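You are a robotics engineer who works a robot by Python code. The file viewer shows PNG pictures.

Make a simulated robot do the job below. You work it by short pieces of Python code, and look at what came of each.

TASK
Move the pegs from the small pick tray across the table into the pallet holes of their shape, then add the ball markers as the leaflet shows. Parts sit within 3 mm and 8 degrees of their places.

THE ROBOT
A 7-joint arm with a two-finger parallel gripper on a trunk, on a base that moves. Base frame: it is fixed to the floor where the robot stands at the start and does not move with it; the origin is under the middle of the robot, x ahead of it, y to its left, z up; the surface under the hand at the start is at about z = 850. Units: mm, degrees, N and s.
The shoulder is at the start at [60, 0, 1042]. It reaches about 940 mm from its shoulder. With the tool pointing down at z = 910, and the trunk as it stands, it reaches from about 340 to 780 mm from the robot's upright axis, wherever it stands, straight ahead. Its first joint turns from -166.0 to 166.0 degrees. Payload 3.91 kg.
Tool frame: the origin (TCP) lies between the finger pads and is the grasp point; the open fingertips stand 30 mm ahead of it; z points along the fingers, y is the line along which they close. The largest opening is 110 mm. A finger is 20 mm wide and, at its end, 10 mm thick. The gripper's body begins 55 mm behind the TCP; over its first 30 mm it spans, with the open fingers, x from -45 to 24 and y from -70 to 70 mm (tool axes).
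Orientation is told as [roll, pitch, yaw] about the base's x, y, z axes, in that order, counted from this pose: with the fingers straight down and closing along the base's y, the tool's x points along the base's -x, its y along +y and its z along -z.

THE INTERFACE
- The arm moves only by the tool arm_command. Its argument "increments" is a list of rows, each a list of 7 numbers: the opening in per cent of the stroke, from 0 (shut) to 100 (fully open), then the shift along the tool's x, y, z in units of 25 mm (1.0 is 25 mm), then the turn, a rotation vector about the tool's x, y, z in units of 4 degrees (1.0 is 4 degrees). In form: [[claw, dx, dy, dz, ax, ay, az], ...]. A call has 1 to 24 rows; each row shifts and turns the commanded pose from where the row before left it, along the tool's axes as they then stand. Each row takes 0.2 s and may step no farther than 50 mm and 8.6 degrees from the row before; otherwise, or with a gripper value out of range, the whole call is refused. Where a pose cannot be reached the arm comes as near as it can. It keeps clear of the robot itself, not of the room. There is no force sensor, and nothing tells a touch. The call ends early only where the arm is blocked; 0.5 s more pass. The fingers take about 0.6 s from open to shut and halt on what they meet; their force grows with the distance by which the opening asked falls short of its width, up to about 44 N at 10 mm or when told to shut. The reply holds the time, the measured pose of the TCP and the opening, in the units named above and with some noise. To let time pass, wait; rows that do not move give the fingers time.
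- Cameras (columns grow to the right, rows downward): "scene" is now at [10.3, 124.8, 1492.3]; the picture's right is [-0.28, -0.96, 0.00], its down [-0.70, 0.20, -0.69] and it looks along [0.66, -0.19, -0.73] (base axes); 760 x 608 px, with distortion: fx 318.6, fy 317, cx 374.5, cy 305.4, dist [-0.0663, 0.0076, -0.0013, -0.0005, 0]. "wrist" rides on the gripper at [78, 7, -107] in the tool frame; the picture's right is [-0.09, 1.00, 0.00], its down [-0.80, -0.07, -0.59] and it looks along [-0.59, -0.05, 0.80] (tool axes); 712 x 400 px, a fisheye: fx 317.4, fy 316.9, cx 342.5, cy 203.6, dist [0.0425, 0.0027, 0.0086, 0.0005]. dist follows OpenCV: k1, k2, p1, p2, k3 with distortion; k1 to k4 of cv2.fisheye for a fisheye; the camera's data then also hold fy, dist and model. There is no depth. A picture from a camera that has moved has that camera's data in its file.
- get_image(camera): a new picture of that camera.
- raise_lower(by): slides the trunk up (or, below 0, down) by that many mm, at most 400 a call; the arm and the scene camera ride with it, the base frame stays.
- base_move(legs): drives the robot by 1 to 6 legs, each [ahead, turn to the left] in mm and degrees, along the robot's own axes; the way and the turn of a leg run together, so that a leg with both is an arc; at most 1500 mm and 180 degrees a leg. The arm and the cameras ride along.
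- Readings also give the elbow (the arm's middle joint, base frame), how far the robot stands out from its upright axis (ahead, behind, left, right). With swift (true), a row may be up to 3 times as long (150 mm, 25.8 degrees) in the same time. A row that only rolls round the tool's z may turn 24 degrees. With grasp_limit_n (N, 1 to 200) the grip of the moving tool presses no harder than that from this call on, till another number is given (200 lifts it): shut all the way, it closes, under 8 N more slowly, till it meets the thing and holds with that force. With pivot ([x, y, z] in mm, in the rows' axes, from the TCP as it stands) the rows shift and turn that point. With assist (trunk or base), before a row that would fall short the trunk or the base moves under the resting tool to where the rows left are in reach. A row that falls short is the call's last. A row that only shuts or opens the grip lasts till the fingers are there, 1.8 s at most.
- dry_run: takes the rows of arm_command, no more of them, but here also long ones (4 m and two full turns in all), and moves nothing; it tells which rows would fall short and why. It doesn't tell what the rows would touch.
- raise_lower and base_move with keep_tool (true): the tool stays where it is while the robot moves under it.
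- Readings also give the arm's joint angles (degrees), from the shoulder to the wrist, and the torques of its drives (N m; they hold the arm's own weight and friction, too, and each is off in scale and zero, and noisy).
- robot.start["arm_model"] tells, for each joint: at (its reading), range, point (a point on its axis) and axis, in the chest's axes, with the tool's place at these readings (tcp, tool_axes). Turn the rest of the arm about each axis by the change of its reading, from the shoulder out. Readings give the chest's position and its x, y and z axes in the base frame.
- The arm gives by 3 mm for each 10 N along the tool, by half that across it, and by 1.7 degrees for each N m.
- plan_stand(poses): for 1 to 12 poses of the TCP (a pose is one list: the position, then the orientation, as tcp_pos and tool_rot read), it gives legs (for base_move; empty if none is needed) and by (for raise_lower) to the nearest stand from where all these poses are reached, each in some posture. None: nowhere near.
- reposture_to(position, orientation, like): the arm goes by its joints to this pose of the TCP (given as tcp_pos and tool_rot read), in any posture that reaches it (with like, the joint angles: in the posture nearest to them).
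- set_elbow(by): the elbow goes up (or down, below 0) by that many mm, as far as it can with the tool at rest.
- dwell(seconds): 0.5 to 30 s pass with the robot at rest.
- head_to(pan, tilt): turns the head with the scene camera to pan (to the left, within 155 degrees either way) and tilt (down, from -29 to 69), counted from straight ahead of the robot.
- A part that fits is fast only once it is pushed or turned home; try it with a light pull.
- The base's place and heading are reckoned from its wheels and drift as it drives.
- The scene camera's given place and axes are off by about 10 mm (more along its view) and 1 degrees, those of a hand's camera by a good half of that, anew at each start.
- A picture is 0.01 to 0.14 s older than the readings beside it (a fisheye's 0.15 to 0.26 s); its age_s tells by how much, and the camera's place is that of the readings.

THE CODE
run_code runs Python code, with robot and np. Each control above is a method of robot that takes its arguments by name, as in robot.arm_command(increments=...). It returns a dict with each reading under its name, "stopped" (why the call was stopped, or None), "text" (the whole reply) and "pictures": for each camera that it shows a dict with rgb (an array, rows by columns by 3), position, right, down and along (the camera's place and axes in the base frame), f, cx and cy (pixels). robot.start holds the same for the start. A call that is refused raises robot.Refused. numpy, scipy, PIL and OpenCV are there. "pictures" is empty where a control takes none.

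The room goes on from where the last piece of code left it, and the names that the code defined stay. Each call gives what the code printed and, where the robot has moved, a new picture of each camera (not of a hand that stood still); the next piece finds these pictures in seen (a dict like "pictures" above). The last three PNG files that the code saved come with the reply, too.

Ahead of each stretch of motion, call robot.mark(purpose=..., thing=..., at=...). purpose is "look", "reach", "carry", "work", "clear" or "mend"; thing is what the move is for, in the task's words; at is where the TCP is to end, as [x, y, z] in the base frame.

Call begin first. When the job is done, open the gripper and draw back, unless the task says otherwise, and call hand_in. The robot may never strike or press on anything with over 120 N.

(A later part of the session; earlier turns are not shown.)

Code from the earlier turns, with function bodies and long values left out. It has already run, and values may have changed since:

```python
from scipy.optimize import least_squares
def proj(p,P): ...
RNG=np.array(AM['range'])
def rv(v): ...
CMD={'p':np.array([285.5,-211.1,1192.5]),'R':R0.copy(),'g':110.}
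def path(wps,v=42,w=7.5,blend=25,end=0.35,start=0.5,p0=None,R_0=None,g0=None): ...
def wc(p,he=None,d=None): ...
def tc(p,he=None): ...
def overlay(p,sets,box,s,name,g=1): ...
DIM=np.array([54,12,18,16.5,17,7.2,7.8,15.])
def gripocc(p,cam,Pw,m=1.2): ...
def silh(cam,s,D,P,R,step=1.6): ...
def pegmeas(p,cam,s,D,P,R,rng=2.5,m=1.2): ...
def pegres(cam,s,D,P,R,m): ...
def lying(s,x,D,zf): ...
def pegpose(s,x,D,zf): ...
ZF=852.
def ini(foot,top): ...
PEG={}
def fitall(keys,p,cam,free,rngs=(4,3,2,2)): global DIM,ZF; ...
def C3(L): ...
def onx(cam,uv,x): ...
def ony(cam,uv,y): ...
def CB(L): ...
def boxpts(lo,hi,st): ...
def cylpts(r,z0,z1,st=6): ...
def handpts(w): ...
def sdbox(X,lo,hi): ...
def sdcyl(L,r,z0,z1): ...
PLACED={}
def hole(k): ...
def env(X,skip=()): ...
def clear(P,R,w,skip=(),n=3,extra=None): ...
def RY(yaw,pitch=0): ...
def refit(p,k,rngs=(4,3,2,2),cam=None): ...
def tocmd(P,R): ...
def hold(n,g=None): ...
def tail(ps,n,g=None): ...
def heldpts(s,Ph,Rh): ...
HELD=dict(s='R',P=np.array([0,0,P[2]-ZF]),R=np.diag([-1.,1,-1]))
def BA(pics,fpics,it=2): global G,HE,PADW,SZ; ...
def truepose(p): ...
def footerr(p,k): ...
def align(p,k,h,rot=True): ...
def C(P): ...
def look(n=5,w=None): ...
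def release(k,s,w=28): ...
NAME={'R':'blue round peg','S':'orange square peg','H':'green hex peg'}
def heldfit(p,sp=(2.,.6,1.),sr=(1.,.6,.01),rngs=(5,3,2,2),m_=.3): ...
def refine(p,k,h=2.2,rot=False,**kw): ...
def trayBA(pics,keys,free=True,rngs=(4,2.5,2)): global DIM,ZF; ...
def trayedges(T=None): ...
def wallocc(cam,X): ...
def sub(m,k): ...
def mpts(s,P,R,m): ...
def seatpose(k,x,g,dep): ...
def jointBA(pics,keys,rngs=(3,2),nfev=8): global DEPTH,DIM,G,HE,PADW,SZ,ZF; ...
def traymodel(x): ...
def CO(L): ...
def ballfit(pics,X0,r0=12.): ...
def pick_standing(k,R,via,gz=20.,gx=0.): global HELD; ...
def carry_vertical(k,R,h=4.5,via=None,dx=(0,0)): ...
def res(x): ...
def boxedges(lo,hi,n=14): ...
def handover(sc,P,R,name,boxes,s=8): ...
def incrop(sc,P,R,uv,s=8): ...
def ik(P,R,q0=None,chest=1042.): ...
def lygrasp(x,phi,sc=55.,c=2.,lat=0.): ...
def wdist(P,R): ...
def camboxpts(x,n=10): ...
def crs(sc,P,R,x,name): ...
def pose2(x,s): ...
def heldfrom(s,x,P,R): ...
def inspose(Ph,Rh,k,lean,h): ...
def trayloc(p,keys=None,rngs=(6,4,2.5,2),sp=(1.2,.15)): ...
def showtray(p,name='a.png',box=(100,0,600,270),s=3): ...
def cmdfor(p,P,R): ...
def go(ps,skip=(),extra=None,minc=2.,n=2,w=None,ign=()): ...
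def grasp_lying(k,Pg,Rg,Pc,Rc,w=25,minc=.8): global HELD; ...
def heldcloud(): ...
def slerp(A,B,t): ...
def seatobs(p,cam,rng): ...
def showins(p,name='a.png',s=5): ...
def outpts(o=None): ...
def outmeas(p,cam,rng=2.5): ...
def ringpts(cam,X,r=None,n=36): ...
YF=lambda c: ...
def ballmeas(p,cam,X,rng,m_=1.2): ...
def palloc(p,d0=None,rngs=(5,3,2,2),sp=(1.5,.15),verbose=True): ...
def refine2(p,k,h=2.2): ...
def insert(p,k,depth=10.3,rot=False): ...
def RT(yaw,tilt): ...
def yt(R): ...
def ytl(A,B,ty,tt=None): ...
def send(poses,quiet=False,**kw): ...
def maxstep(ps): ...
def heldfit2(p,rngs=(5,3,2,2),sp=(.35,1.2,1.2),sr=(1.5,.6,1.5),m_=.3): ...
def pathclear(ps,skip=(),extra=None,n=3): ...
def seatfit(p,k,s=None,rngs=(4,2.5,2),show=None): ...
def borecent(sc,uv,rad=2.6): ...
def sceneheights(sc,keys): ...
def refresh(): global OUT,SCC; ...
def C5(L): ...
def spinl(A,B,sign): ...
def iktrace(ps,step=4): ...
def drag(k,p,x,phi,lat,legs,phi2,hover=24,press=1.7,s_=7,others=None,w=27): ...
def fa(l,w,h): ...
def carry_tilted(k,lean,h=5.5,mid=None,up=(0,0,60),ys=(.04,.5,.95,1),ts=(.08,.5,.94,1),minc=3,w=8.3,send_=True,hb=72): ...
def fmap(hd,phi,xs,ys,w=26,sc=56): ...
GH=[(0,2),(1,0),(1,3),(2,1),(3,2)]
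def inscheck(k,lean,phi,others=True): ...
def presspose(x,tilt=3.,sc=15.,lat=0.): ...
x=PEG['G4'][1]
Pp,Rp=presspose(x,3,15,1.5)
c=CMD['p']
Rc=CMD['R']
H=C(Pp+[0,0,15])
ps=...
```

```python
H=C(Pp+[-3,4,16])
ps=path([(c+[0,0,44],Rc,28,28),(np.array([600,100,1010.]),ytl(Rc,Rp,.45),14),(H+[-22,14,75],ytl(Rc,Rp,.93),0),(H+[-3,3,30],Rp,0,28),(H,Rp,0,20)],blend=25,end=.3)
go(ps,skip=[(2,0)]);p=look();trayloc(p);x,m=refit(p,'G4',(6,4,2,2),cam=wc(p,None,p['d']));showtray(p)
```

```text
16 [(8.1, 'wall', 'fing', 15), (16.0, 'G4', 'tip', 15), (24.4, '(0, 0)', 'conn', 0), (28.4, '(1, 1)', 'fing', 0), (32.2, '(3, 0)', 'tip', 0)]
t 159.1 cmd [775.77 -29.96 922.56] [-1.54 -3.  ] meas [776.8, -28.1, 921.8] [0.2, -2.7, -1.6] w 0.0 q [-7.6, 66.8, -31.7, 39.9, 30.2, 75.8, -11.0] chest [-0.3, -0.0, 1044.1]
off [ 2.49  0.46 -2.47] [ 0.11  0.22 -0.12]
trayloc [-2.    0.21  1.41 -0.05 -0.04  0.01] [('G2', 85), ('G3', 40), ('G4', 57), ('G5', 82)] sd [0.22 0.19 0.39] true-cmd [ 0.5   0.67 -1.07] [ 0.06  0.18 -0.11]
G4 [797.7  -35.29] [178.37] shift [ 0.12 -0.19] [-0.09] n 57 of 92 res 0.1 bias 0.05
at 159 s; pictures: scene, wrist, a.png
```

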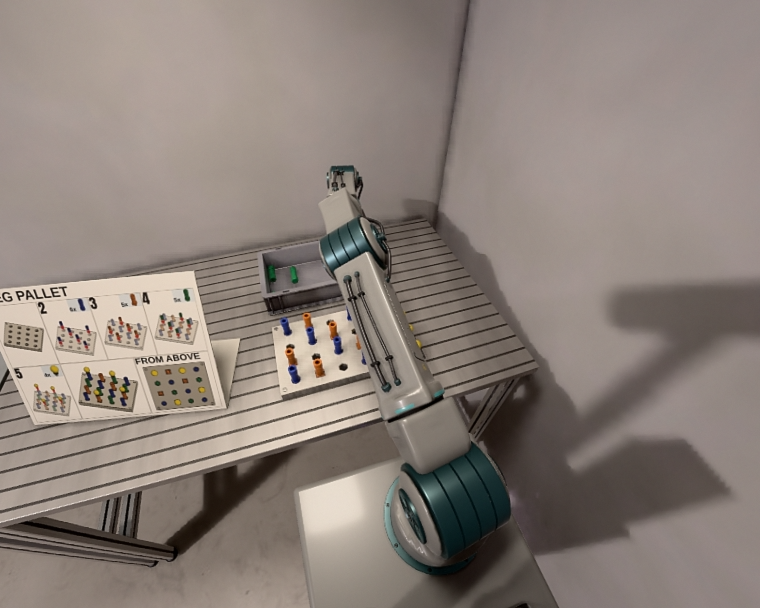

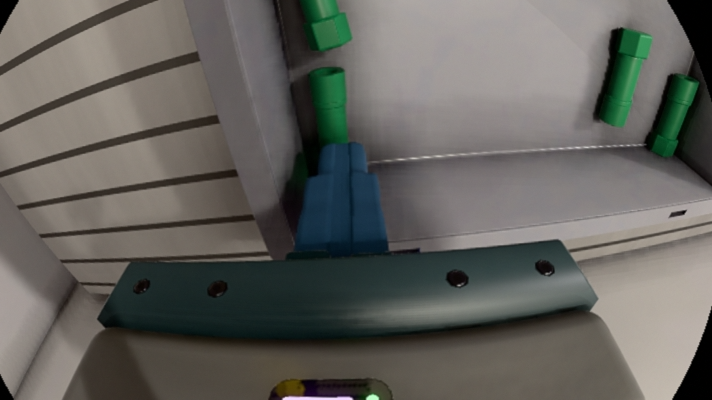

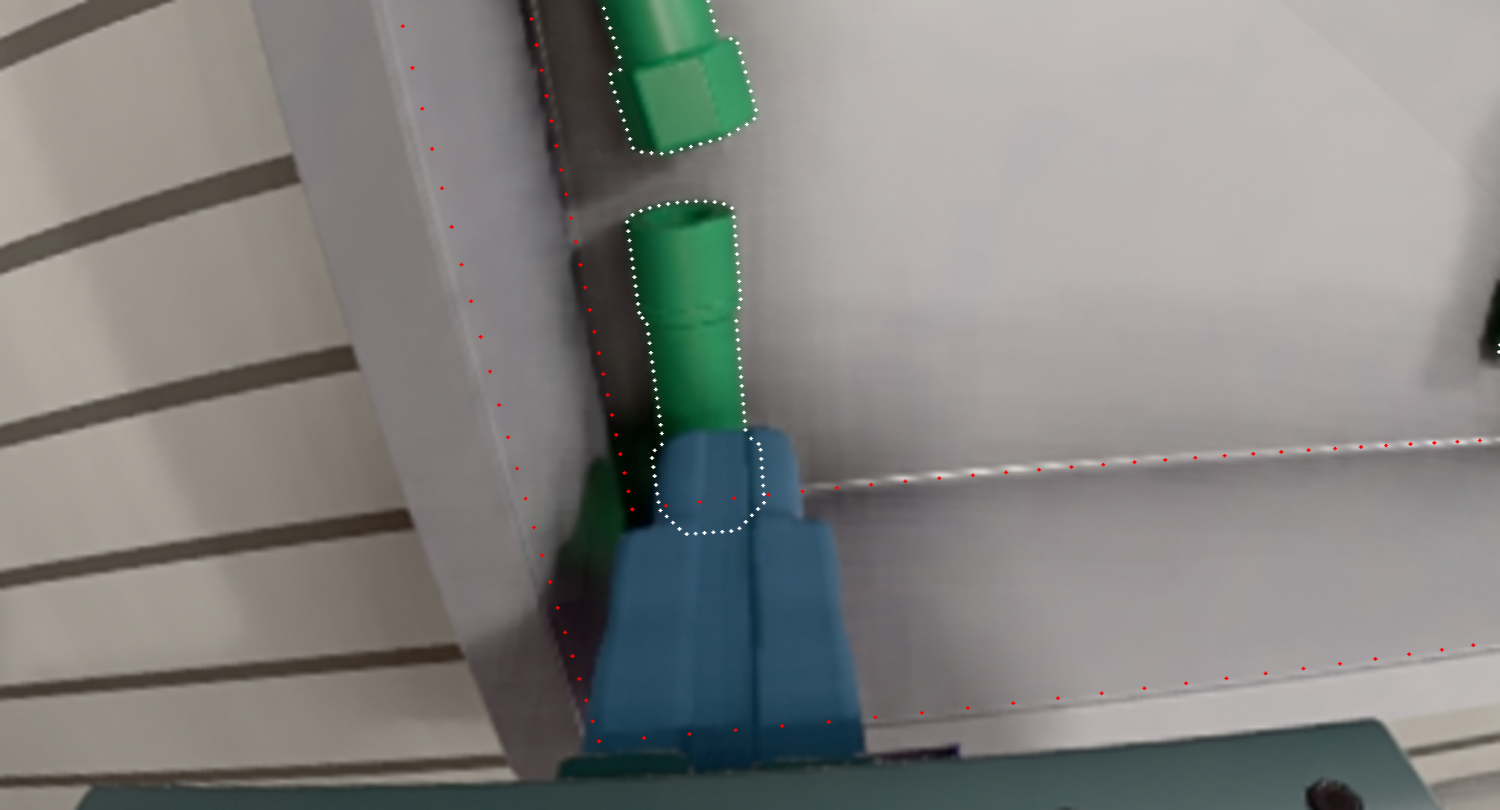

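```python
PEG['G4'][1]=x
def twistposes(Pc,Rc,piv,legs,w=6.,v=9.,start=.4,end=.4,frm=(0,0,0)):
    """poses that move the pivot by (dx,dy) and turn about the vertical by da"""
    def f(l): Q=rv([0,0,l[2]]);return piv+np.r_[l[:2],0]+Q@(Pc-piv),Q@Rc,0
    a=f(np.array(frm,float));return path([f(np.array(l,float)) for l in legs],v=v,w=w,blend=6,p0=a[0],R_0=a[1],g0=0,start=start,end=end)
def movedpeg(x,piv,l):
    Q=rv([0,0,l[2]]);f=piv+np.r_[l[:2],0]+Q@(np.r_[x[:2],piv[2]]-piv);return np.array([f[0],f[1],x[2]+np.radians(l[2])])
def pressdown(Pc,Rc,press):
    c=CMD['p'];dz=np.array([0,0,-press])
    return [(Pc+(c-Pc)*[.35,.35,.65],Rc,0),(Pc+(c-Pc)*[.06,.06,.25],Rc,0),(Pc+[0,0,.4],Rc,0),(Pc+dz,Rc,0),(Pc+dz,Rc,0)]
Pp,Rp=presspose(x,3,15,1.0);Pc,Rc=cmdfor(p,Pp,Rp);press=1.8
pivT=np.r_[x[:2]+13.5*np.array([np.cos(x[2]),np.sin(x[2])]),ZF+17.5];piv=pivT+(Pc-Pp)-[0,0,press]
legs=[(-2,3,-6),(-5,7,-22)]
tw=twistposes(Pc-[0,0,press],Rc,piv,legs)
print(pathclear([(a+(Pp-Pc),b,0) for a,b,c in tw],['G4']),len(tw))
robot.mark(purpose='work',thing='turn the green hex peg away from the tray wall',at=(Pp+[-8,12,0]).tolist())
send(tail(pressdown(Pc,Rc,press)+tw,2))
x0=x.copy();PEG['G4'][1]=movedpeg(x0,pivT,legs[-1]);q=look();trayloc(q,['G1','G2','G3','G5']);showtray(q)
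```

```text
[(4.9, 'wall', 'fing', 0), (15.1, 'floor', 'tip', 0), (37.3, 'G3', 'tip', 5)] 6
t 161.8 cmd [776.3  -26.43 904.83] [-23.51  -3.18] meas [778.0, -25.9, 907.0] [0.0, -3.2, -23.3] w 0.0 q [-9.1, 68.2, -34.3, 40.7, 31.9, 74.3, 10.5] chest [-0.5, 0.7, 1043.4]
off [ 1.97 -0.83  2.34] [ 0.06 -0.17  0.07]
trayloc [-1.15  0.09 -0.95  0.   -0.03  0.  ] [('G3', 51)] sd [0.28 0.38 0.93] true-cmd [ 0.82 -0.74  1.39] [ 0.06 -0.2   0.07]
at 162 s; pictures: scene, wrist, a.png
```

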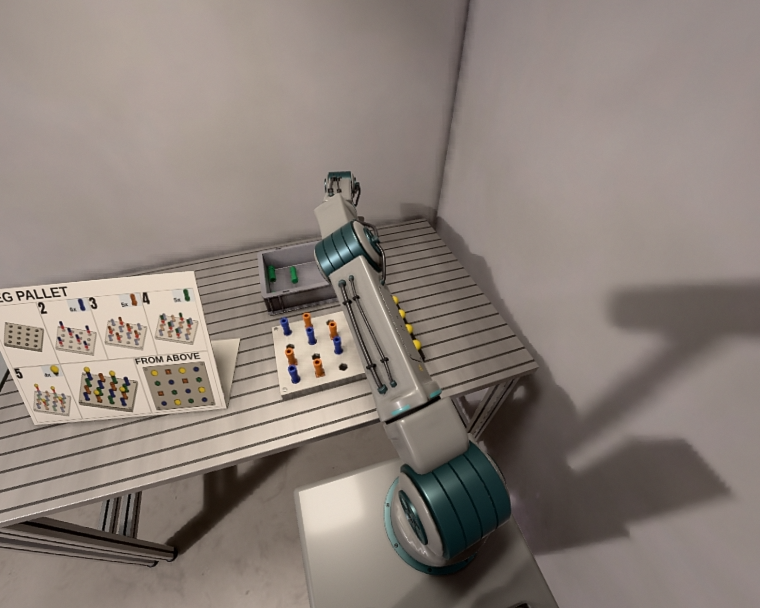

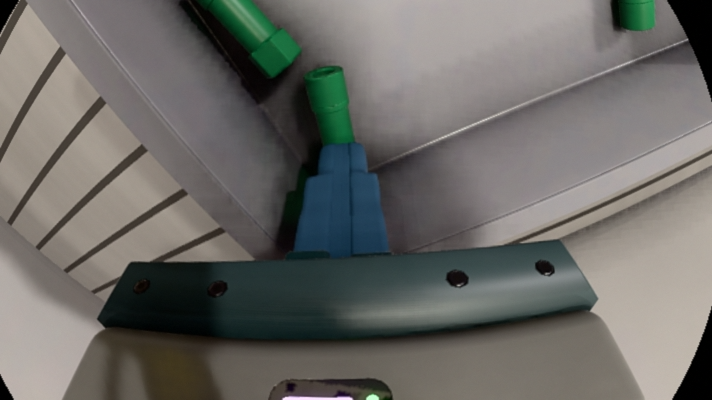

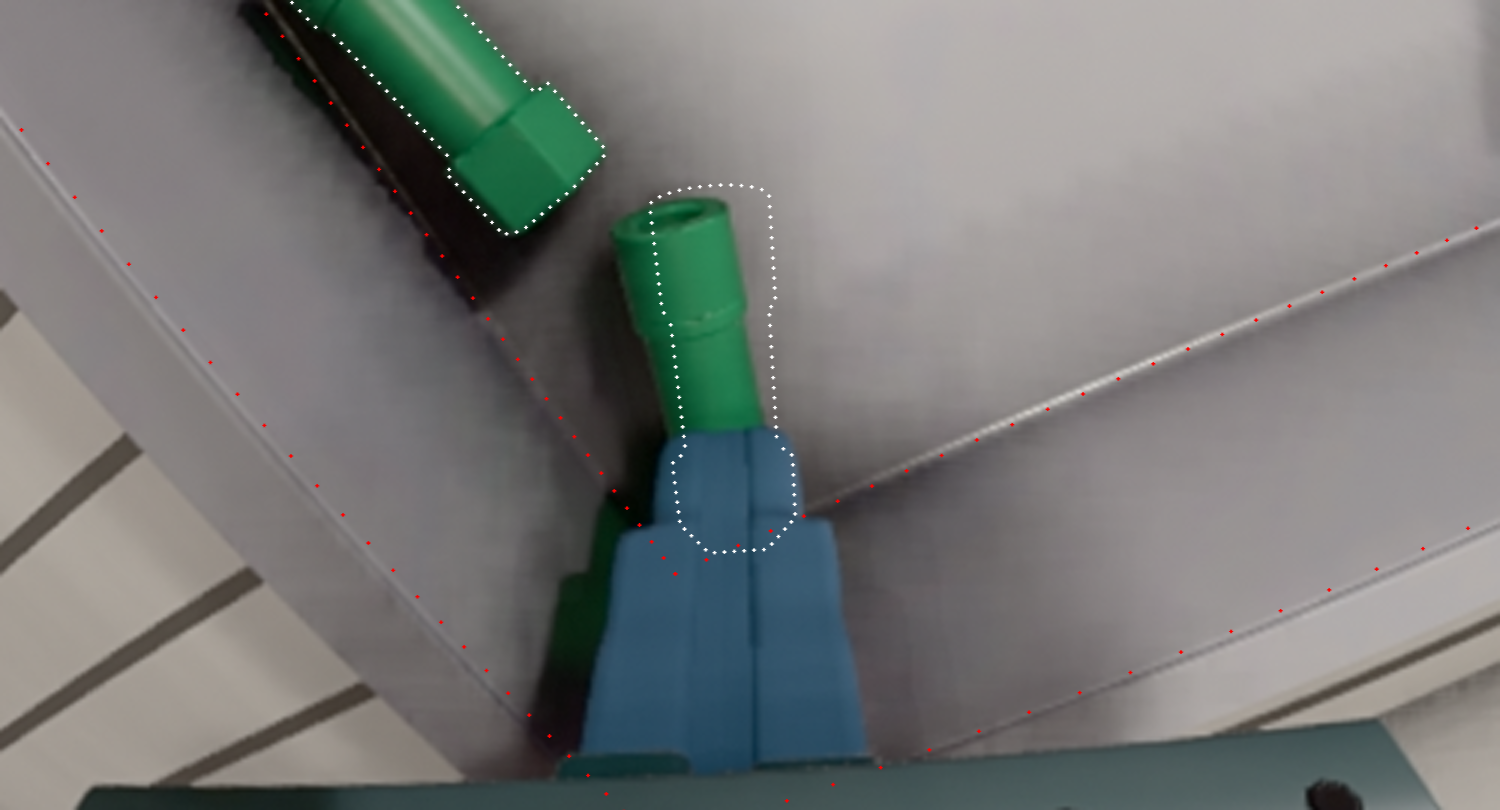

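```python
x1,m=refit(q,'G4',(16,10,6,3,2),cam=wc(q,None,q['d']));PEG['G4'][1]=x1;showtray(q)
Cc=x1[:2]+13.5*np.array([np.cos(x1[2]),np.sin(x1[2])]);print(Cc,pivT)
for d in([0,0],[-4,4],[-8,6],[-12,6]):
    out=[]
    for hd in range(104,140,4):
        h=np.array([np.cos(np.radians(hd)),np.sin(np.radians(hd))]);xx=np.r_[Cc+d-13.5*h,np.radians(hd)];P,R=lygrasp(xx,37,56);out.append((hd,[a for a in clear(P,R,26,['G4'],3) if a[1]!='floor'][0][0]))
    print(d,out)
```

```text
G4 [793.27 -33.7 ] [162.73] shift [ 1.69 -0.38] [6.35] n 53 of 90 res 0.08 bias -0.13
[780.38 -29.69] [784.21 -34.91 875.68]
[0, 0] [(104, -3.2), (108, -0.5), (112, 4.9), (116, 9.4), (120, 14.0), (124, 16.4), (128, 14.3), (132, 9.2), (136, 1.3)]
[-4, 4] [(104, -3.2), (108, 2.3), (112, 7.4), (116, 11.7), (120, 16.9), (124, 16.1), (128, 13.7), (132, 5.2), (136, 0.2)]
[-8, 6] [(104, -0.7), (108, 5.1), (112, 10.0), (116, 14.1), (120, 16.1), (124, 14.0), (128, 11.7), (132, 2.4), (136, -1.0)]
[-12, 6] [(104, 2.4), (108, 8.0), (112, 12.6), (116, 15.1), (120, 12.9), (124, 10.9), (128, 8.5), (132, 1.3), (136, -2.1)]
at 162 s; pictures: a.png
```

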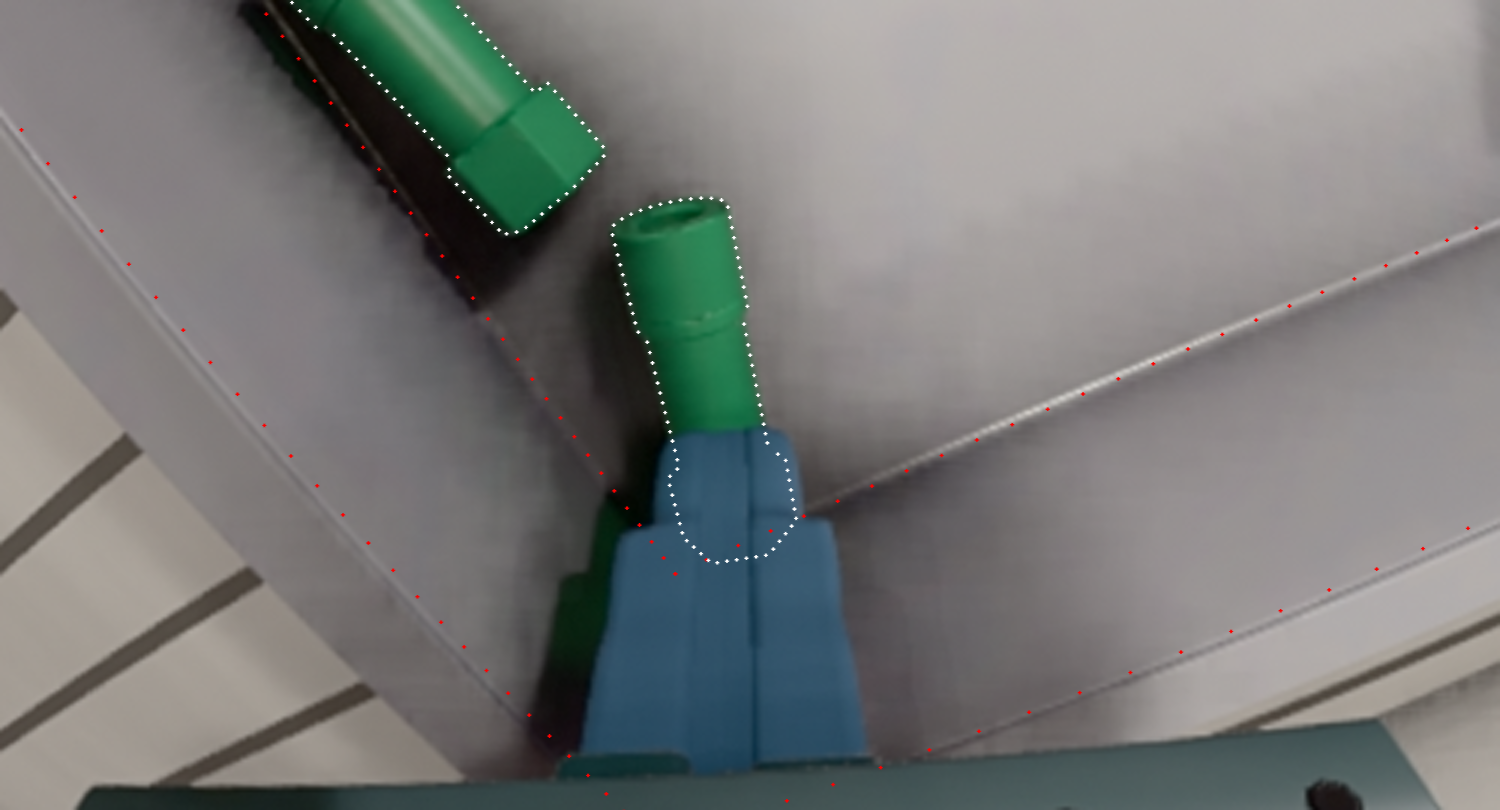

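```python
l2=(-11,13,-73)
tw=twistposes(Pc-[0,0,press],Rc,piv,[(-9,11,-42),l2],frm=legs[-1],w=7.,start=.6,end=.5)
print(pathclear([(a+(Pp-Pc),b,0) for a,b,c in tw],['G4']),len(tw))
send(tail(tw,2))
h=np.array([np.cos(np.radians(120)),np.sin(np.radians(120))]);PEG['G4'][1]=np.r_[Cc+[-6,6]-13.5*h,np.radians(120)]
q=look();trayloc(q,['G1','G2','G3','G5']);x1,m=refit(q,'G4',(16,10,6,3,2),cam=wc(q,None,q['d']));PEG['G4'][1]=x1;showtray(q)
P,R=lygrasp(x1,37,56);print(clear(P,R,26,['G4'],4))
```

```text
[(9.2, 'wall', 'fing', 0), (15.1, 'floor', 'tip', 0), (34.5, 'G3', 'tip', 3)] 9
t 164.1 cmd [772.87 -19.36 904.83] [-74.51  -3.18] meas [774.5, -20.0, 906.8] [0.2, -3.2, -74.2] w 0.0 q [-11.4, 70.2, -40.8, 38.8, 36.0, 77.9, 61.5] chest [-0.4, 0.8, 1043.4]
off [ 0.68 -1.28  1.65] [-0.08 -0.21  0.3 ]
trayloc [ 0.38  1.61 -0.06  0.01  0.05 -0.04] [('G3', 84)] sd [0.34 0.42 0.51] true-cmd [1.06 0.33 1.59] [-0.07 -0.17  0.27]
G4 [759.89 -25.01] [135.54] shift [-21.24  10.37] [15.54] n 0 of 96 res 0.0 bias 0.0
[(-5.0, 'wall', 'cam'), (1.8, 'floor', 'tip'), (8.9, 'G3', 'tip'), (57.5, 'G1', 'cam')]
at 164 s; pictures: scene, wrist, a.png
```

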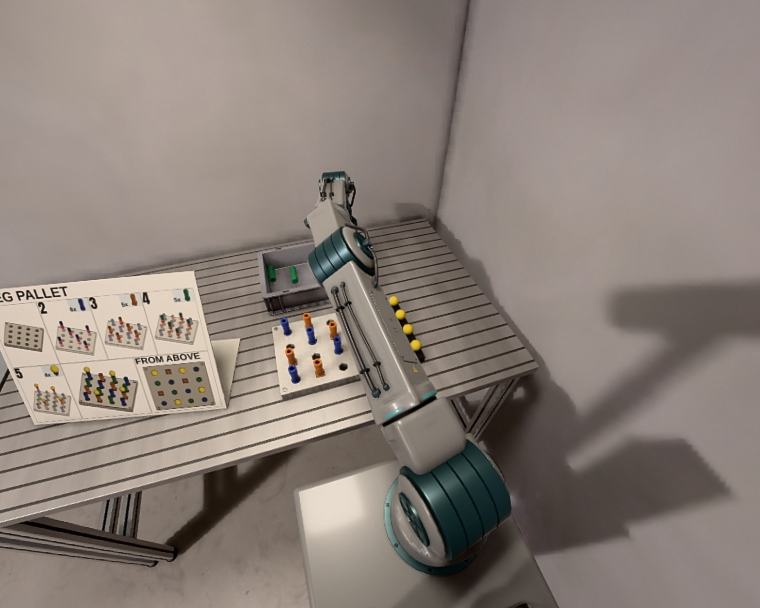

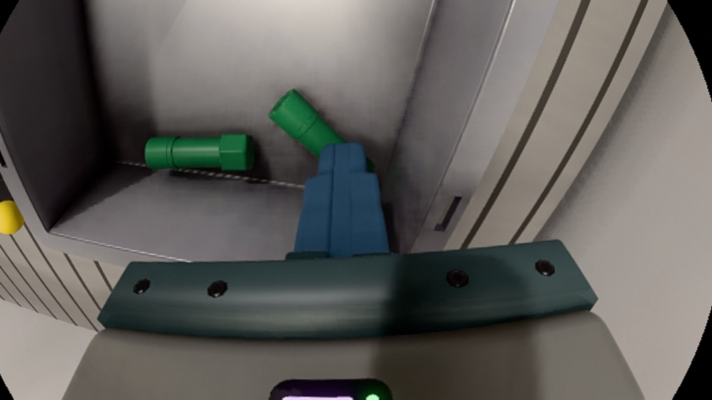

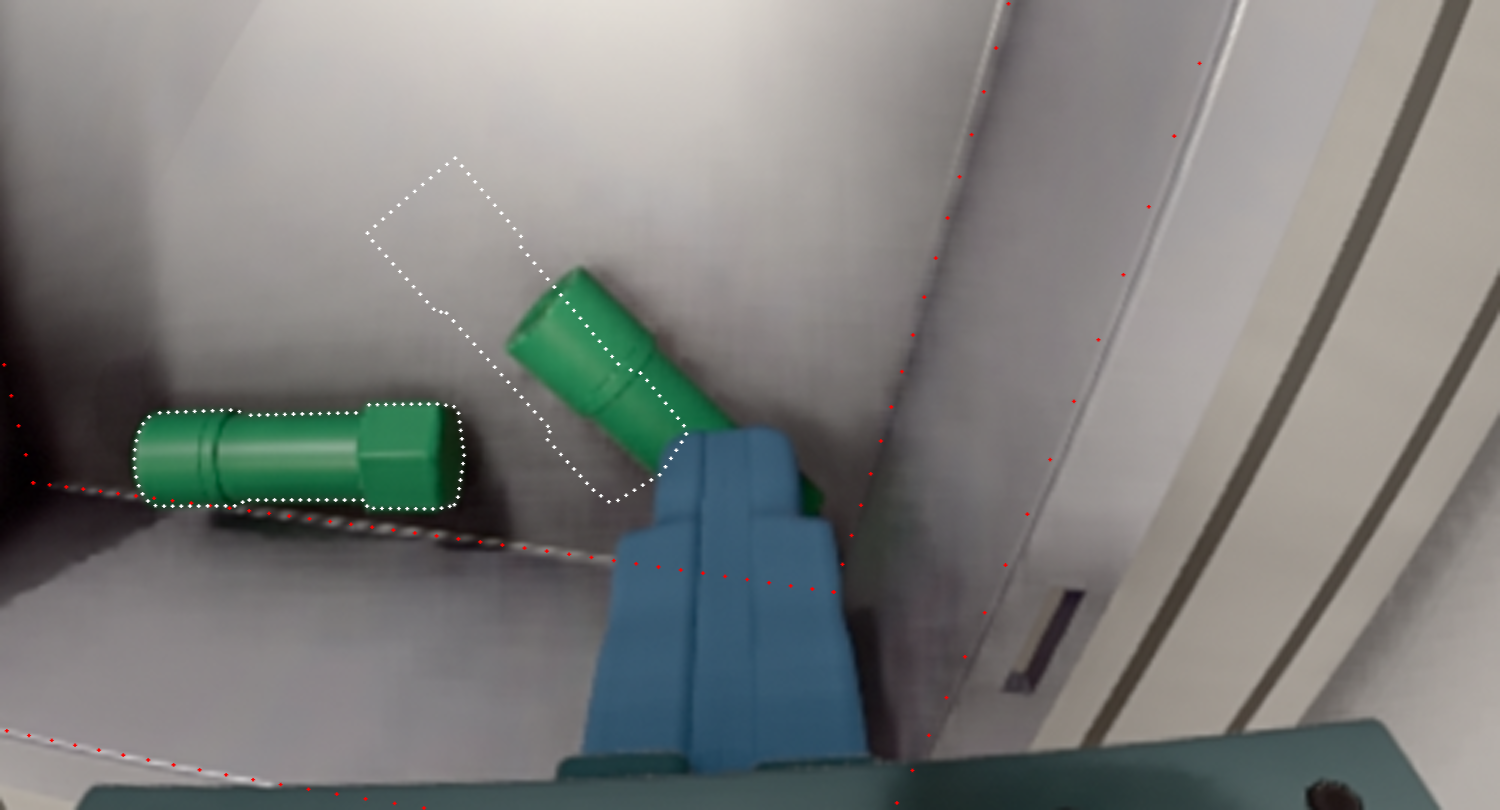

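```python
h=np.array([np.cos(np.radians(141)),np.sin(np.radians(141))]);PEG['G4'][1]=np.r_[Cc+[-4,4]-13.5*h,np.radians(141)]
x1,m=refit(q,'G4',(10,6,3,2),cam=wc(q,None,q['d']));PEG['G4'][1]=x1;showtray(q)
for phi in(24,26,28,30,32,34):
    P,R=lygrasp(x1,phi,56);print(phi,clear(P,R,26,['G4'],3),[(k,inscheck(k,-90,phi,False)[0]) for k in[(0,2),(1,3),(3,2)]])
```

```text
G4 [786.66 -34.35] [143.33] shift [-0.21 -0.16] [2.33] n 51 of 94 res 0.11 bias -0.1
24 [(1.9, 'floor', 'tip'), (2.2, 'G3', 'tip'), (21.9, 'wall', 'rail')] [((0, 2), (6.1, '(0, 3)', 'fing')), ((1, 3), (6.1, 'ball2', 'conn')), ((3, 2), (6.1, '(3, 3)', 'fing'))]
26 [(1.9, 'floor', 'tip'), (2.1, 'G3', 'tip'), (20.5, 'wall', 'cam')] [((0, 2), (7.2, '(0, 3)', 'fing')), ((1, 3), (9.6, 'ball2', 'conn')), ((3, 2), (7.2, '(3, 3)', 'fing'))]
28 [(1.9, 'floor', 'tip'), (2.0, 'G3', 'tip'), (16.0, 'wall', 'cam')] [((0, 2), (8.3, '(0, 3)', 'fing')), ((1, 3), (13.2, 'ball2', 'conn')), ((3, 2), (8.3, '(3, 3)', 'fing'))]
30 [(1.8, 'floor', 'tip'), (2.0, 'G3', 'tip'), (11.4, 'wall', 'cam')] [((0, 2), (9.7, '(0, 3)', 'fing')), ((1, 3), (13.6, '(0, 3)', 'tip')), ((3, 2), (9.7, '(3, 3)', 'fing'))]
32 [(1.8, 'floor', 'tip'), (2.0, 'G3', 'tip'), (6.7, 'wall', 'cam')] [((0, 2), (10.9, '(0, 3)', 'fing')), ((1, 3), (13.6, '(0, 3)', 'tip')), ((3, 2), (10.9, '(3, 3)', 'fing'))]
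34 [(1.8, 'floor', 'tip'), (1.9, 'wall', 'cam'), (2.0, 'G3', 'tip')] [((0, 2), (12.3, '(0, 3)', 'fing')), ((1, 3), (13.6, '(0, 3)', 'tip')), ((3, 2), (12.3, '(3, 3)', 'fing'))]
at 164 s; pictures: a.png
```

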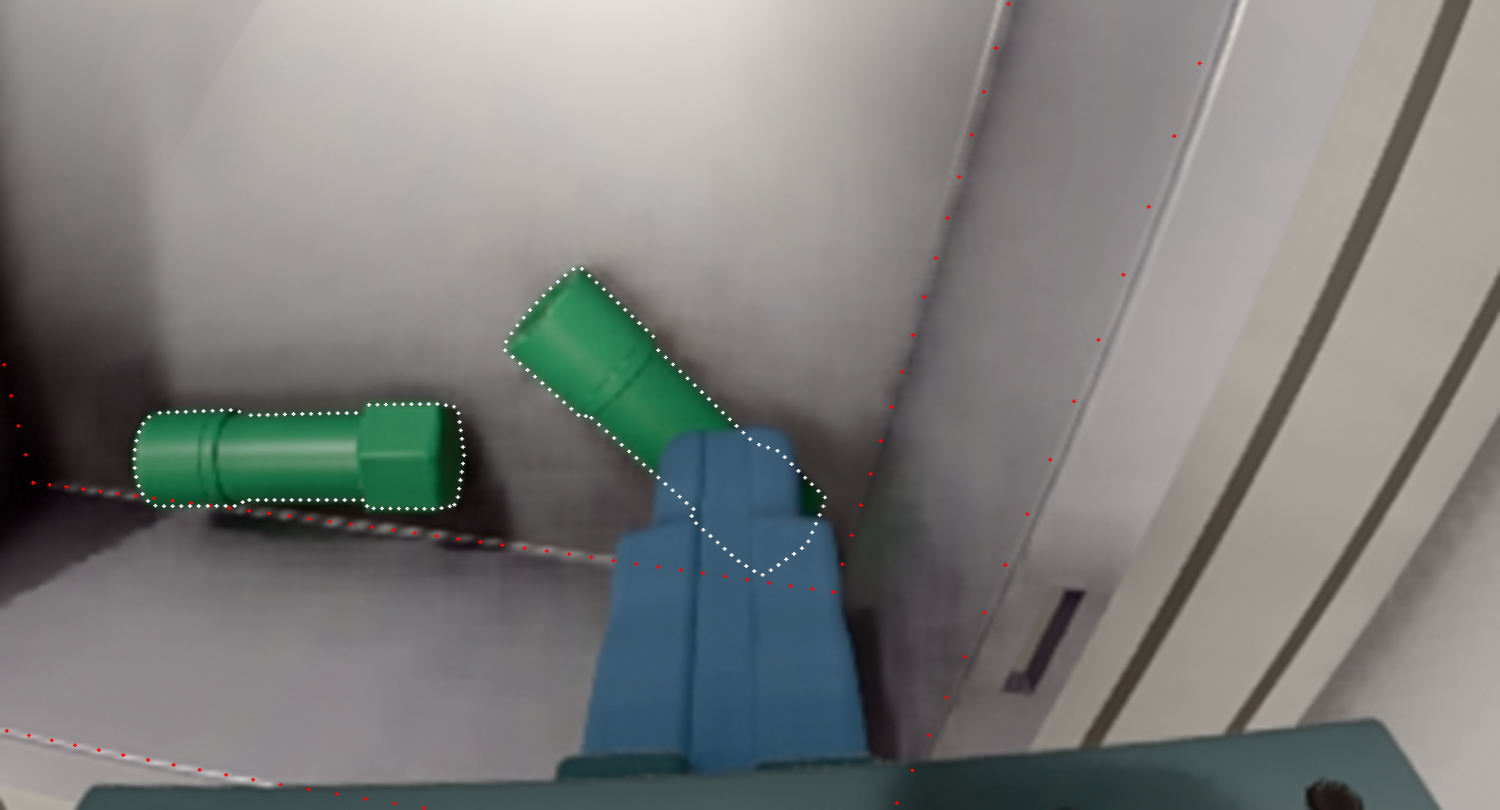

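```python
Pg,Rg=lygrasp(x1,30,56);print(clear(Pg,Rg,24,['G4'],4))
robot.mark(purpose='reach',thing=NAME['H'],at=Pg.tolist())
OFFT=np.array([.7,.5,-1.]);c=CMD['p'];Rc=CMD['R']
ps=path([(c+[0,0,7],Rc,0,8),((c+Pg)/2+[0,0,20],slerp(Rc,Rg,.5),14),(Pg+[0,0,22]-OFFT,Rg,25)],v=18,w=7,blend=10)
go(ps,skip=['G4']);print(pathclear(ps[1:],n=3))
p2=look();trayloc(p2,['G1','G2','G3','G5']);x2,m=refit(p2,'G4',(7,4,2,2),cam=wc(p2,None,p2['d']));PEG['G4'][1]=x2;showtray(p2)
```

```text
[(1.8, 'floor', 'tip'), (3.0, 'G3', 'tip'), (11.4, 'wall', 'cam'), (80.3, 'G2', 'rail')]
9 [(9.3, 'G3', 'tip', 8), (11.9, 'wall', 'fing', 0), (20.1, 'floor', 'tip', 0), (97.2, 'G2', 'rail', 8)]
t 166.8 cmd [735.74   2.53 914.01] [-36.67 -30.  ] meas [736.0, 1.9, 913.0] [-0.1, -30.0, -36.4] w 24.9 q [-32.4, 54.8, -44.6, 82.1, 26.6, 32.0, 26.2] chest [0.3, 0.3, 1042.2]
[(6.3, 'G4', 'tip', 0), (9.3, 'G3', 'tip', 7), (13.6, 'wall', 'fing', 0)]
off [ 2.1  -1.34 -0.98] [-0.19  0.1   0.23]
trayloc [-0.95  2.14  0.33  0.06 -0.2  -0.2 ] [('G3', 95)] sd [0.32 0.38 0.28] true-cmd [ 1.14  0.8  -0.65] [-0.13 -0.11  0.03]
G4 [789.56 -34.35] [143.85] shift [ 2.91 -0.  ] [0.51] n 71 of 71 res 0.14 bias 0.17
at 167 s; pictures: scene, wrist, a.png
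```

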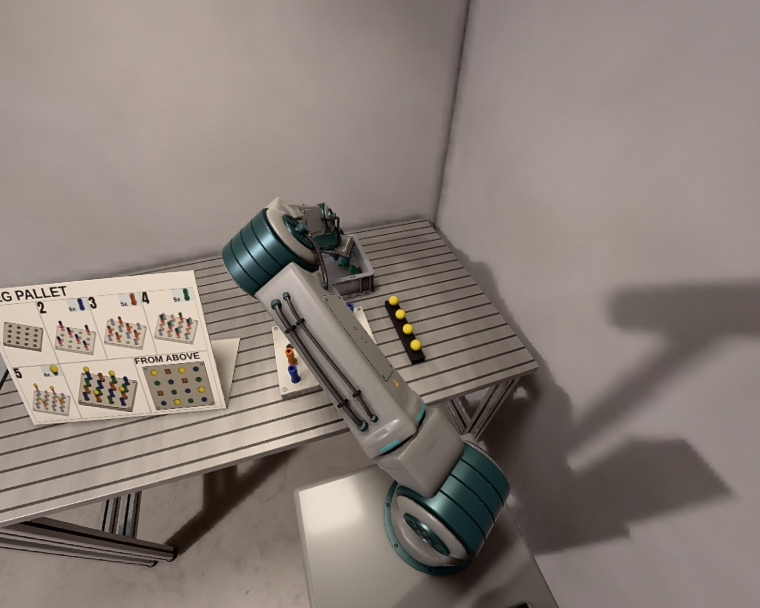

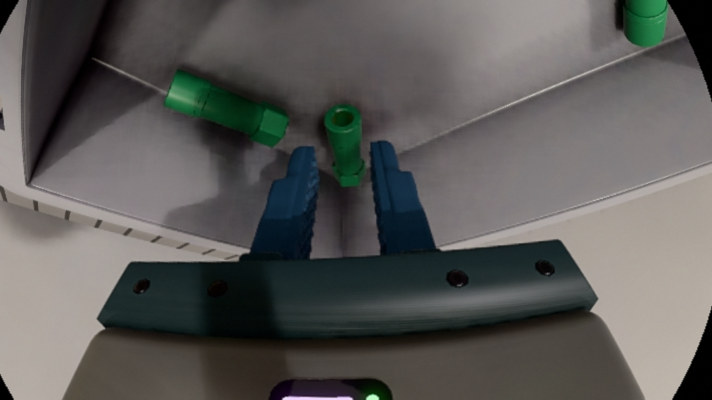

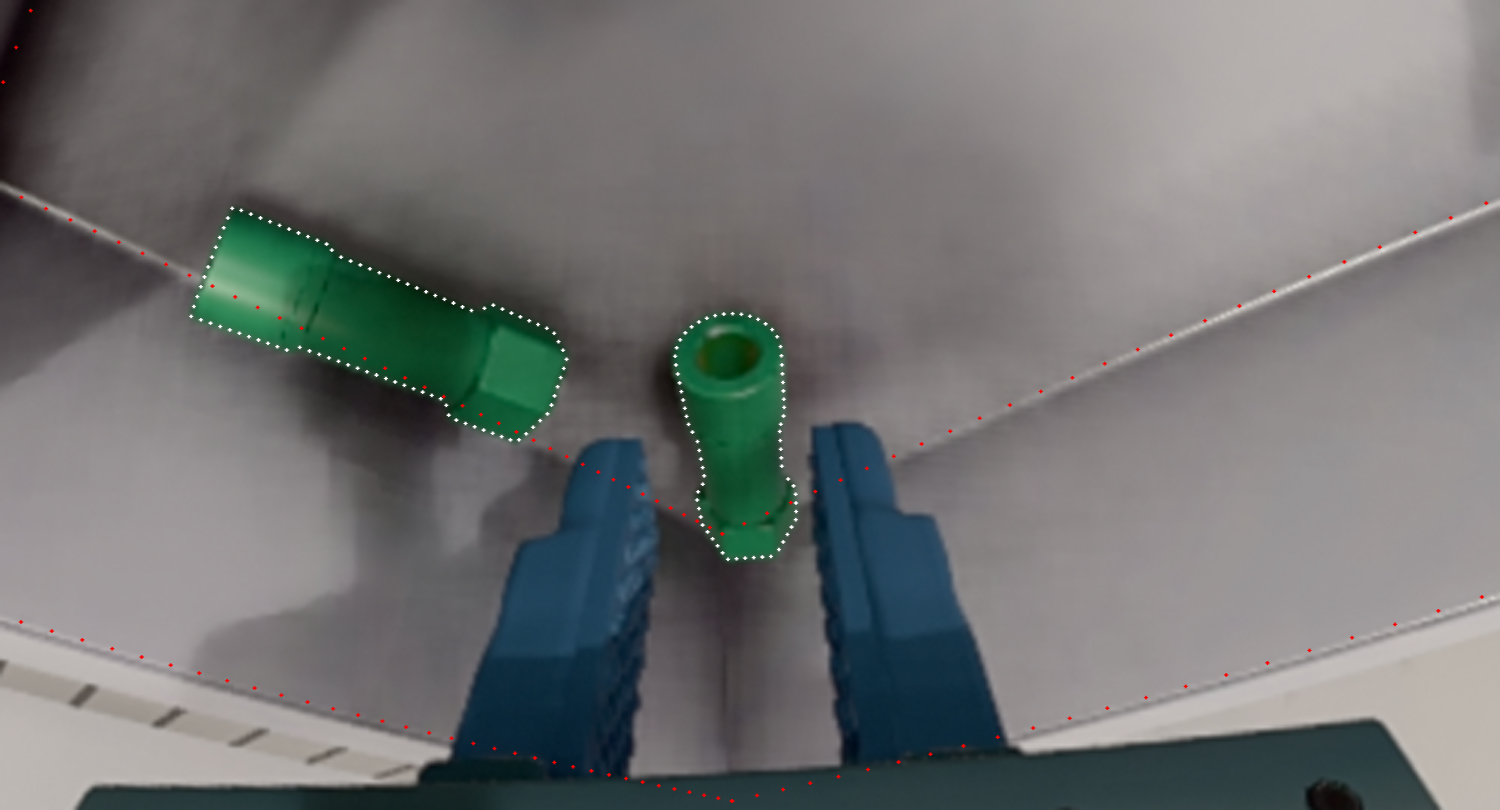

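```python
def jointloc(p,k,rngs=(3,2,2),sp=(1.2,.15),roll=False):
    d=p['d'].copy();xk=PEG[k][1].copy()
    for rng in rngs:
        cam=wc(p,None,d);ob=[]
        for a,(s,x) in PEG.items():
            if a==k: continue
            P,R=pegpose(s,x,DIM,ZF);u=proj(cam,P+R[:,2]*29)[0]
            if not(15<u[0]<700 and -20<u[1]<275): continue
            m=pegmeas(p,cam,s,DIM,P,R,rng);m=sub(m,~wallocc(cam,mpts(s,P,R,m)))
            if len(m['e'])>12: ob.append((a,mpts(s,P,R,m),m))
        s=PEG[k][0];mk=pegmeas(p,cam,s,DIM,*pegpose(s,xk,DIM,ZF),rng)
        def res(x):
            c=wc(p,None,x[:6]);r=[(pegres(c,s,DIM,*pegpose(s,x[7:10],DIM,ZF),mk)+x[6])/.5]
            for j,(a,X,m) in enumerate(ob): r.append((((proj(c,X+np.r_[x[10+2*j:12+2*j],0])-m['e'])*m['n']).sum(1)+x[6])/.5)
            r=np.concatenate(r)
            return np.r_[np.sign(r)*np.sqrt(np.log1p(r*r)),x[:3]/sp[0],x[3:6]/sp[1],x[6]/.1,x[10:]/.3]
        f=least_squares(res,np.r_[d,0,xk,np.zeros(2*len(ob))]);d=f.x[:6];xk=f.x[7:10]
    p['d']=d;P,R=truepose(p);print('joint',d,'bias',round(f.x[6],2),xk[:2],np.degrees(xk[2]),[(a,len(m['e'])) for a,X,m in ob],'sd',np.sqrt(np.diag(np.linalg.inv(f.jac.T@f.jac)))[:3],'true-cmd',P-p['cp']);PEG[k][1]=xk;return xk
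x2=jointloc(p2,'G4');showtray(p2,box=(140,50,420,210),s=5)
Pg,Rg=lygrasp(x2,30,56);print(clear(Pg,Rg,25,['G4'],4))
```

```text
joint [-0.81  1.77  0.01  0.05 -0.21 -0.19] bias 0.13 [789.41 -34.45] 143.85999624501315 [('G3', 95)] sd [0.33 0.38 0.24] true-cmd [ 1.29  0.44 -0.97]
[(1.8, 'floor', 'tip'), (3.6, 'G3', 'tip'), (11.4, 'wall', 'cam'), (80.8, 'G2', 'rail')]
at 167 s; pictures: a.png
```

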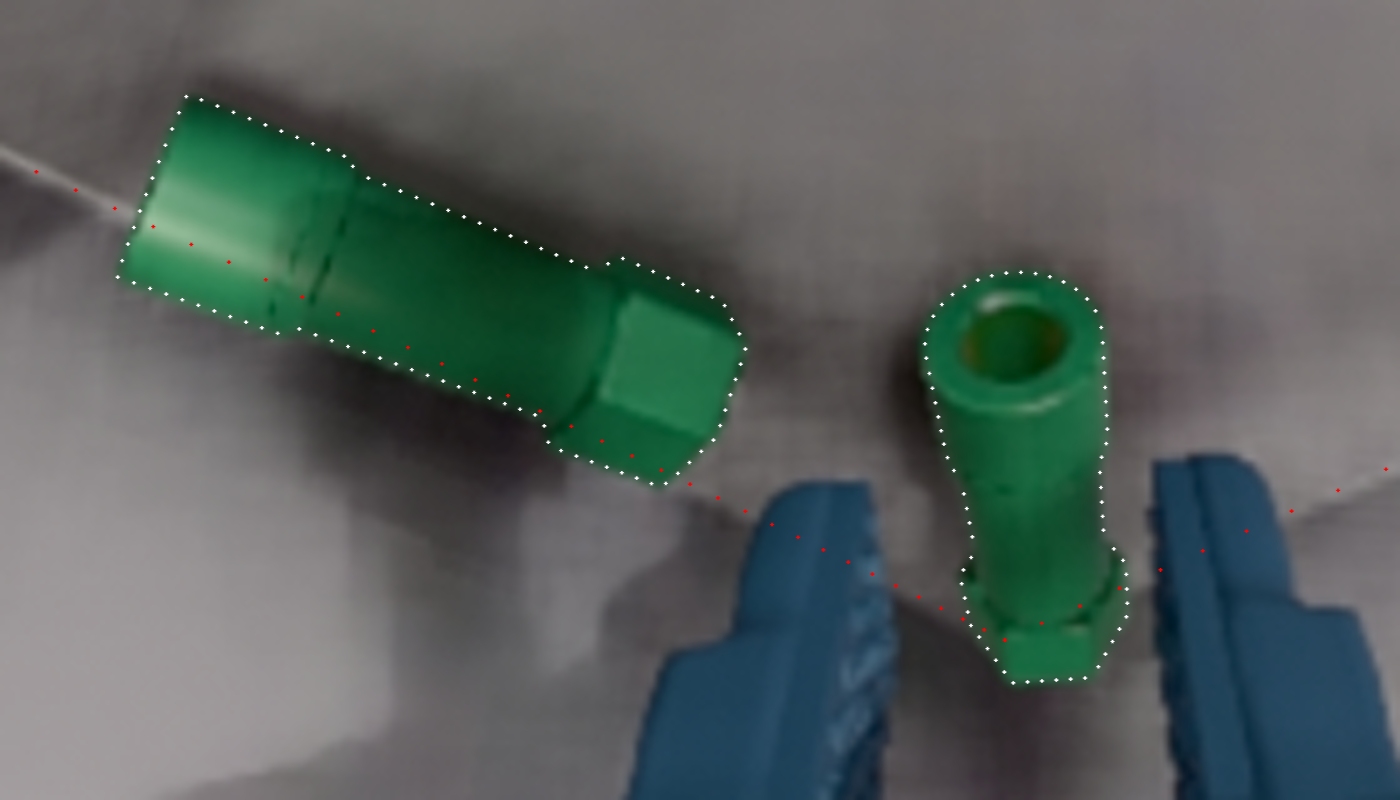

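```python
p=grasp_lying('G4',Pg,Rg,*cmdfor(p2,Pg,Rg),w=25);heldfit2(p)
u=proj(tc(p),HELD['P'])[0];overlay(p,[(silh(tc(p),'H',DIM,HELD['P'],HELD['R'])[4],(255,255,255))],(u[0]-100,u[1]-90,u[0]+100,u[1]+50),6,'a.png',.75)
Pi,Ri=inspose(HELD['P'],HELD['R'],(1,3),-90,5.5);print(Pi,yt(Ri))
ps=carry_tilted((1,3),-90,up=(-4,6,62),mid=[620,0,1012],ys=(.04,.5,.95,1),ts=(.08,.55,.95,1),send_=False);iktrace(ps)
```

```text
4 [(1.8, 'floor', 'tip'), (3.6, 'G3', 'tip'), (11.4, 'wall', 'cam'), (80.8, 'G2', 'rail')]
t 168.8 cmd [737.56   2.03 891.98] [-36.18 -29.83] meas [739.1, 2.7, 891.4] [-0.1, -29.9, -35.9] w 16.8 q [-31.7, 56.4, -43.1, 82.2, 27.1, 30.0, 25.8] chest [0.4, 0.2, 1042.2]
off [ 3.31 -0.52 -1.53] [-0.26 -0.02  0.21]
held [-42.18  -0.    52.14]
held dx [ 0.1   0.07 -0.31  0.17 -0.04  0.17  0.09 -0.14] foot [-42.55  -0.13  52.11] n 16 21 of 65 res 0.16
[485.6   -1.71 937.74] (np.float64(-89.38494049741593), np.float64(60.26479152339207))
(np.float64(30.62740674968695), np.float64(8.011573005459145))
18 [(6.5, 'pallet', 'held', 17), (8.6, 'wall', 'held', 0), (9.0, 'G3', 'tip', 0), (13.1, 'floor', 'held', 0), (17.0, '(2, 3)', 'tip', 17), (21.4, '(0, 3)', 'tip', 17)]
[-20.  49. -23.  81.  -3.  31.  47.] 0.0
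[-5. 41. -6. 75.  2. 58. 48.] 0.0
[ 7. 37. -0. 80. 20. 76. 50.] 0.0
[ 18.  30.   1. 103.  45.  78.  42.] 0.0
[ 23.  36.   1. 114.  55.  75.  29.] 0.0
[ 23.  36.   0. 114.  55.  75.  28.] 0.0
at 169 s; pictures: scene, wrist, a.png
```

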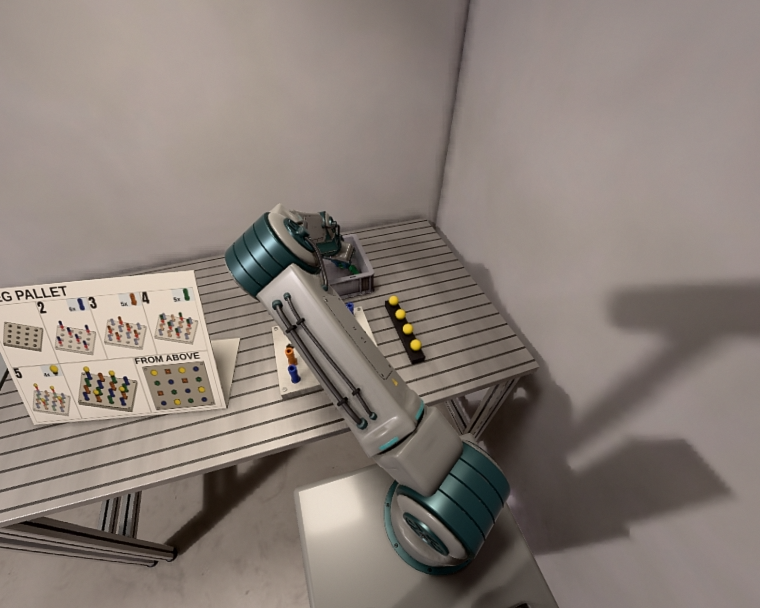

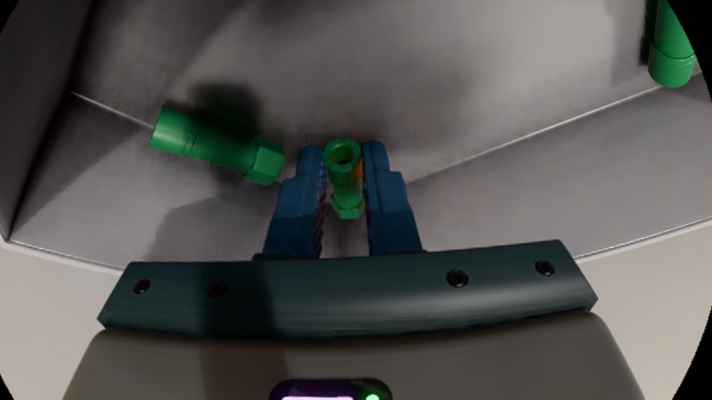

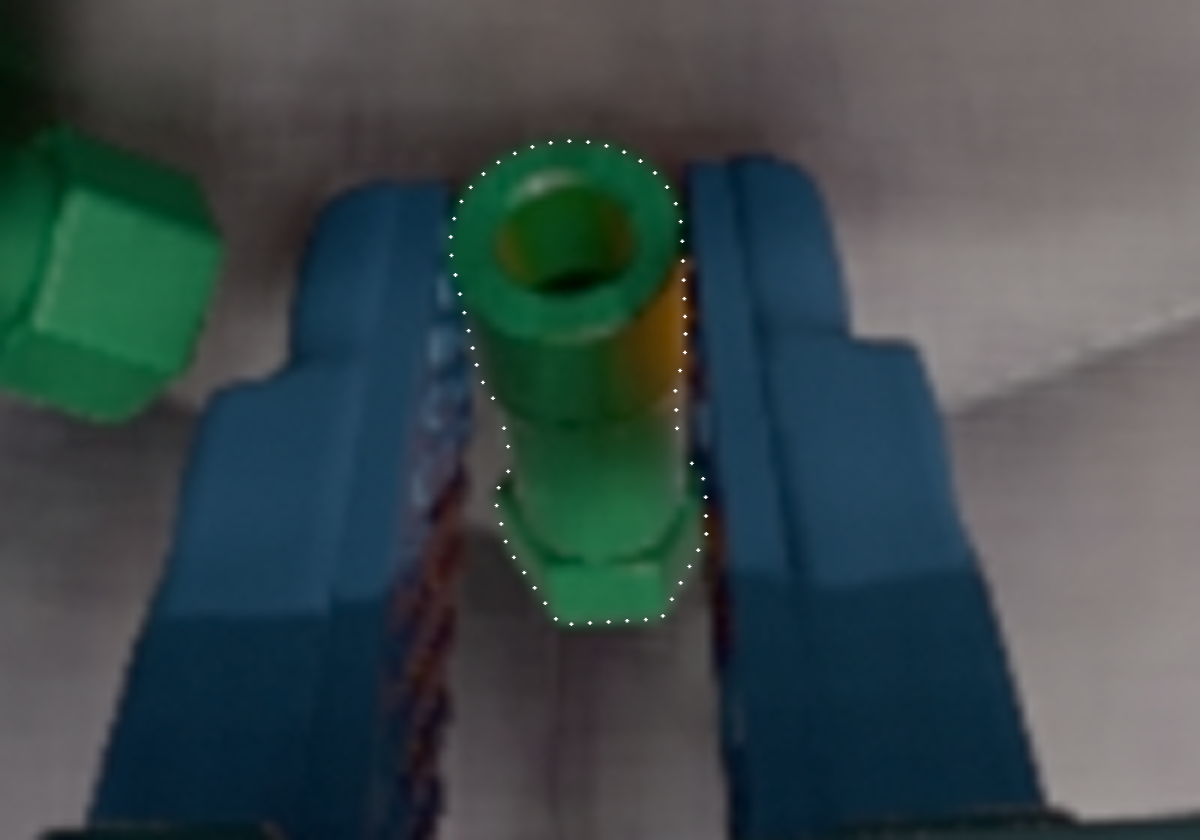

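```python
p=carry_tilted((1,3),-90,up=(-4,6,62),mid=[620,0,1012],ys=(.04,.5,.95,1),ts=(.08,.55,.95,1))
```

```text
(np.float64(30.62740674968695), np.float64(8.011573005459145))
18 [(6.5, 'pallet', 'held', 17), (8.6, 'wall', 'held', 0), (9.0, 'G3', 'tip', 0), (13.1, 'floor', 'held', 0), (17.0, '(2, 3)', 'tip', 17)]
t 172.9 cmd [483.3   -2.51 938.74] [-89.38  60.26] meas [483.1, -2.0, 936.5] [0.0, 60.1, -89.2] w 17.1 q [-0.5, 40.5, -29.5, 113.6, 65.8, 89.0, 20.1] chest [-0.1, 0.3, 1041.9]
off [ 2.22 -0.91 -3.84] [-0.21  0.01  0.17]
palloc [-0.25 -0.19  1.73  0.03  0.11  0.07] n 40 60 balls 0 [((0, 3), 37, [-0.1, -0.0]), ((0, 0), 29, [-0.1, -0.2]), ((1, 1), 56, [-0.0, -0.0]), ((2, 2), 55, [-0.0, 0.0]), ((3, 0), 63, [-0.0, -0.1]), ((3, 3), 47, [0.1, -0.3]), ((2, 3), 33, [-0.1, -0.0]), ((1, 2), 56, [0.2, 0.4]), ((0, 1), 59, [-0.2, 0.2]), ((3, 1), 59, [0.5, -1.1]), ((2, 0), 47, [-0.1, 0.0])] sd [0.2  0.19 0.25] true-cmd [ 1.97 -1.1  -2.11]
held dx [-0.09  0.09  0.09 -0.16  0.59 -1.64 -0.03  0.01] foot [-42.09   0.6   52.12] n 14 15 of 65 res 0.13
foot - hole [ 0.16 -1.84  4.71] tilt [ 0.14 -0.51] yaw -1.57
elbow [329.4, -16.9, 1307.7]
at 173 s; pictures: scene, wrist, a.png
```

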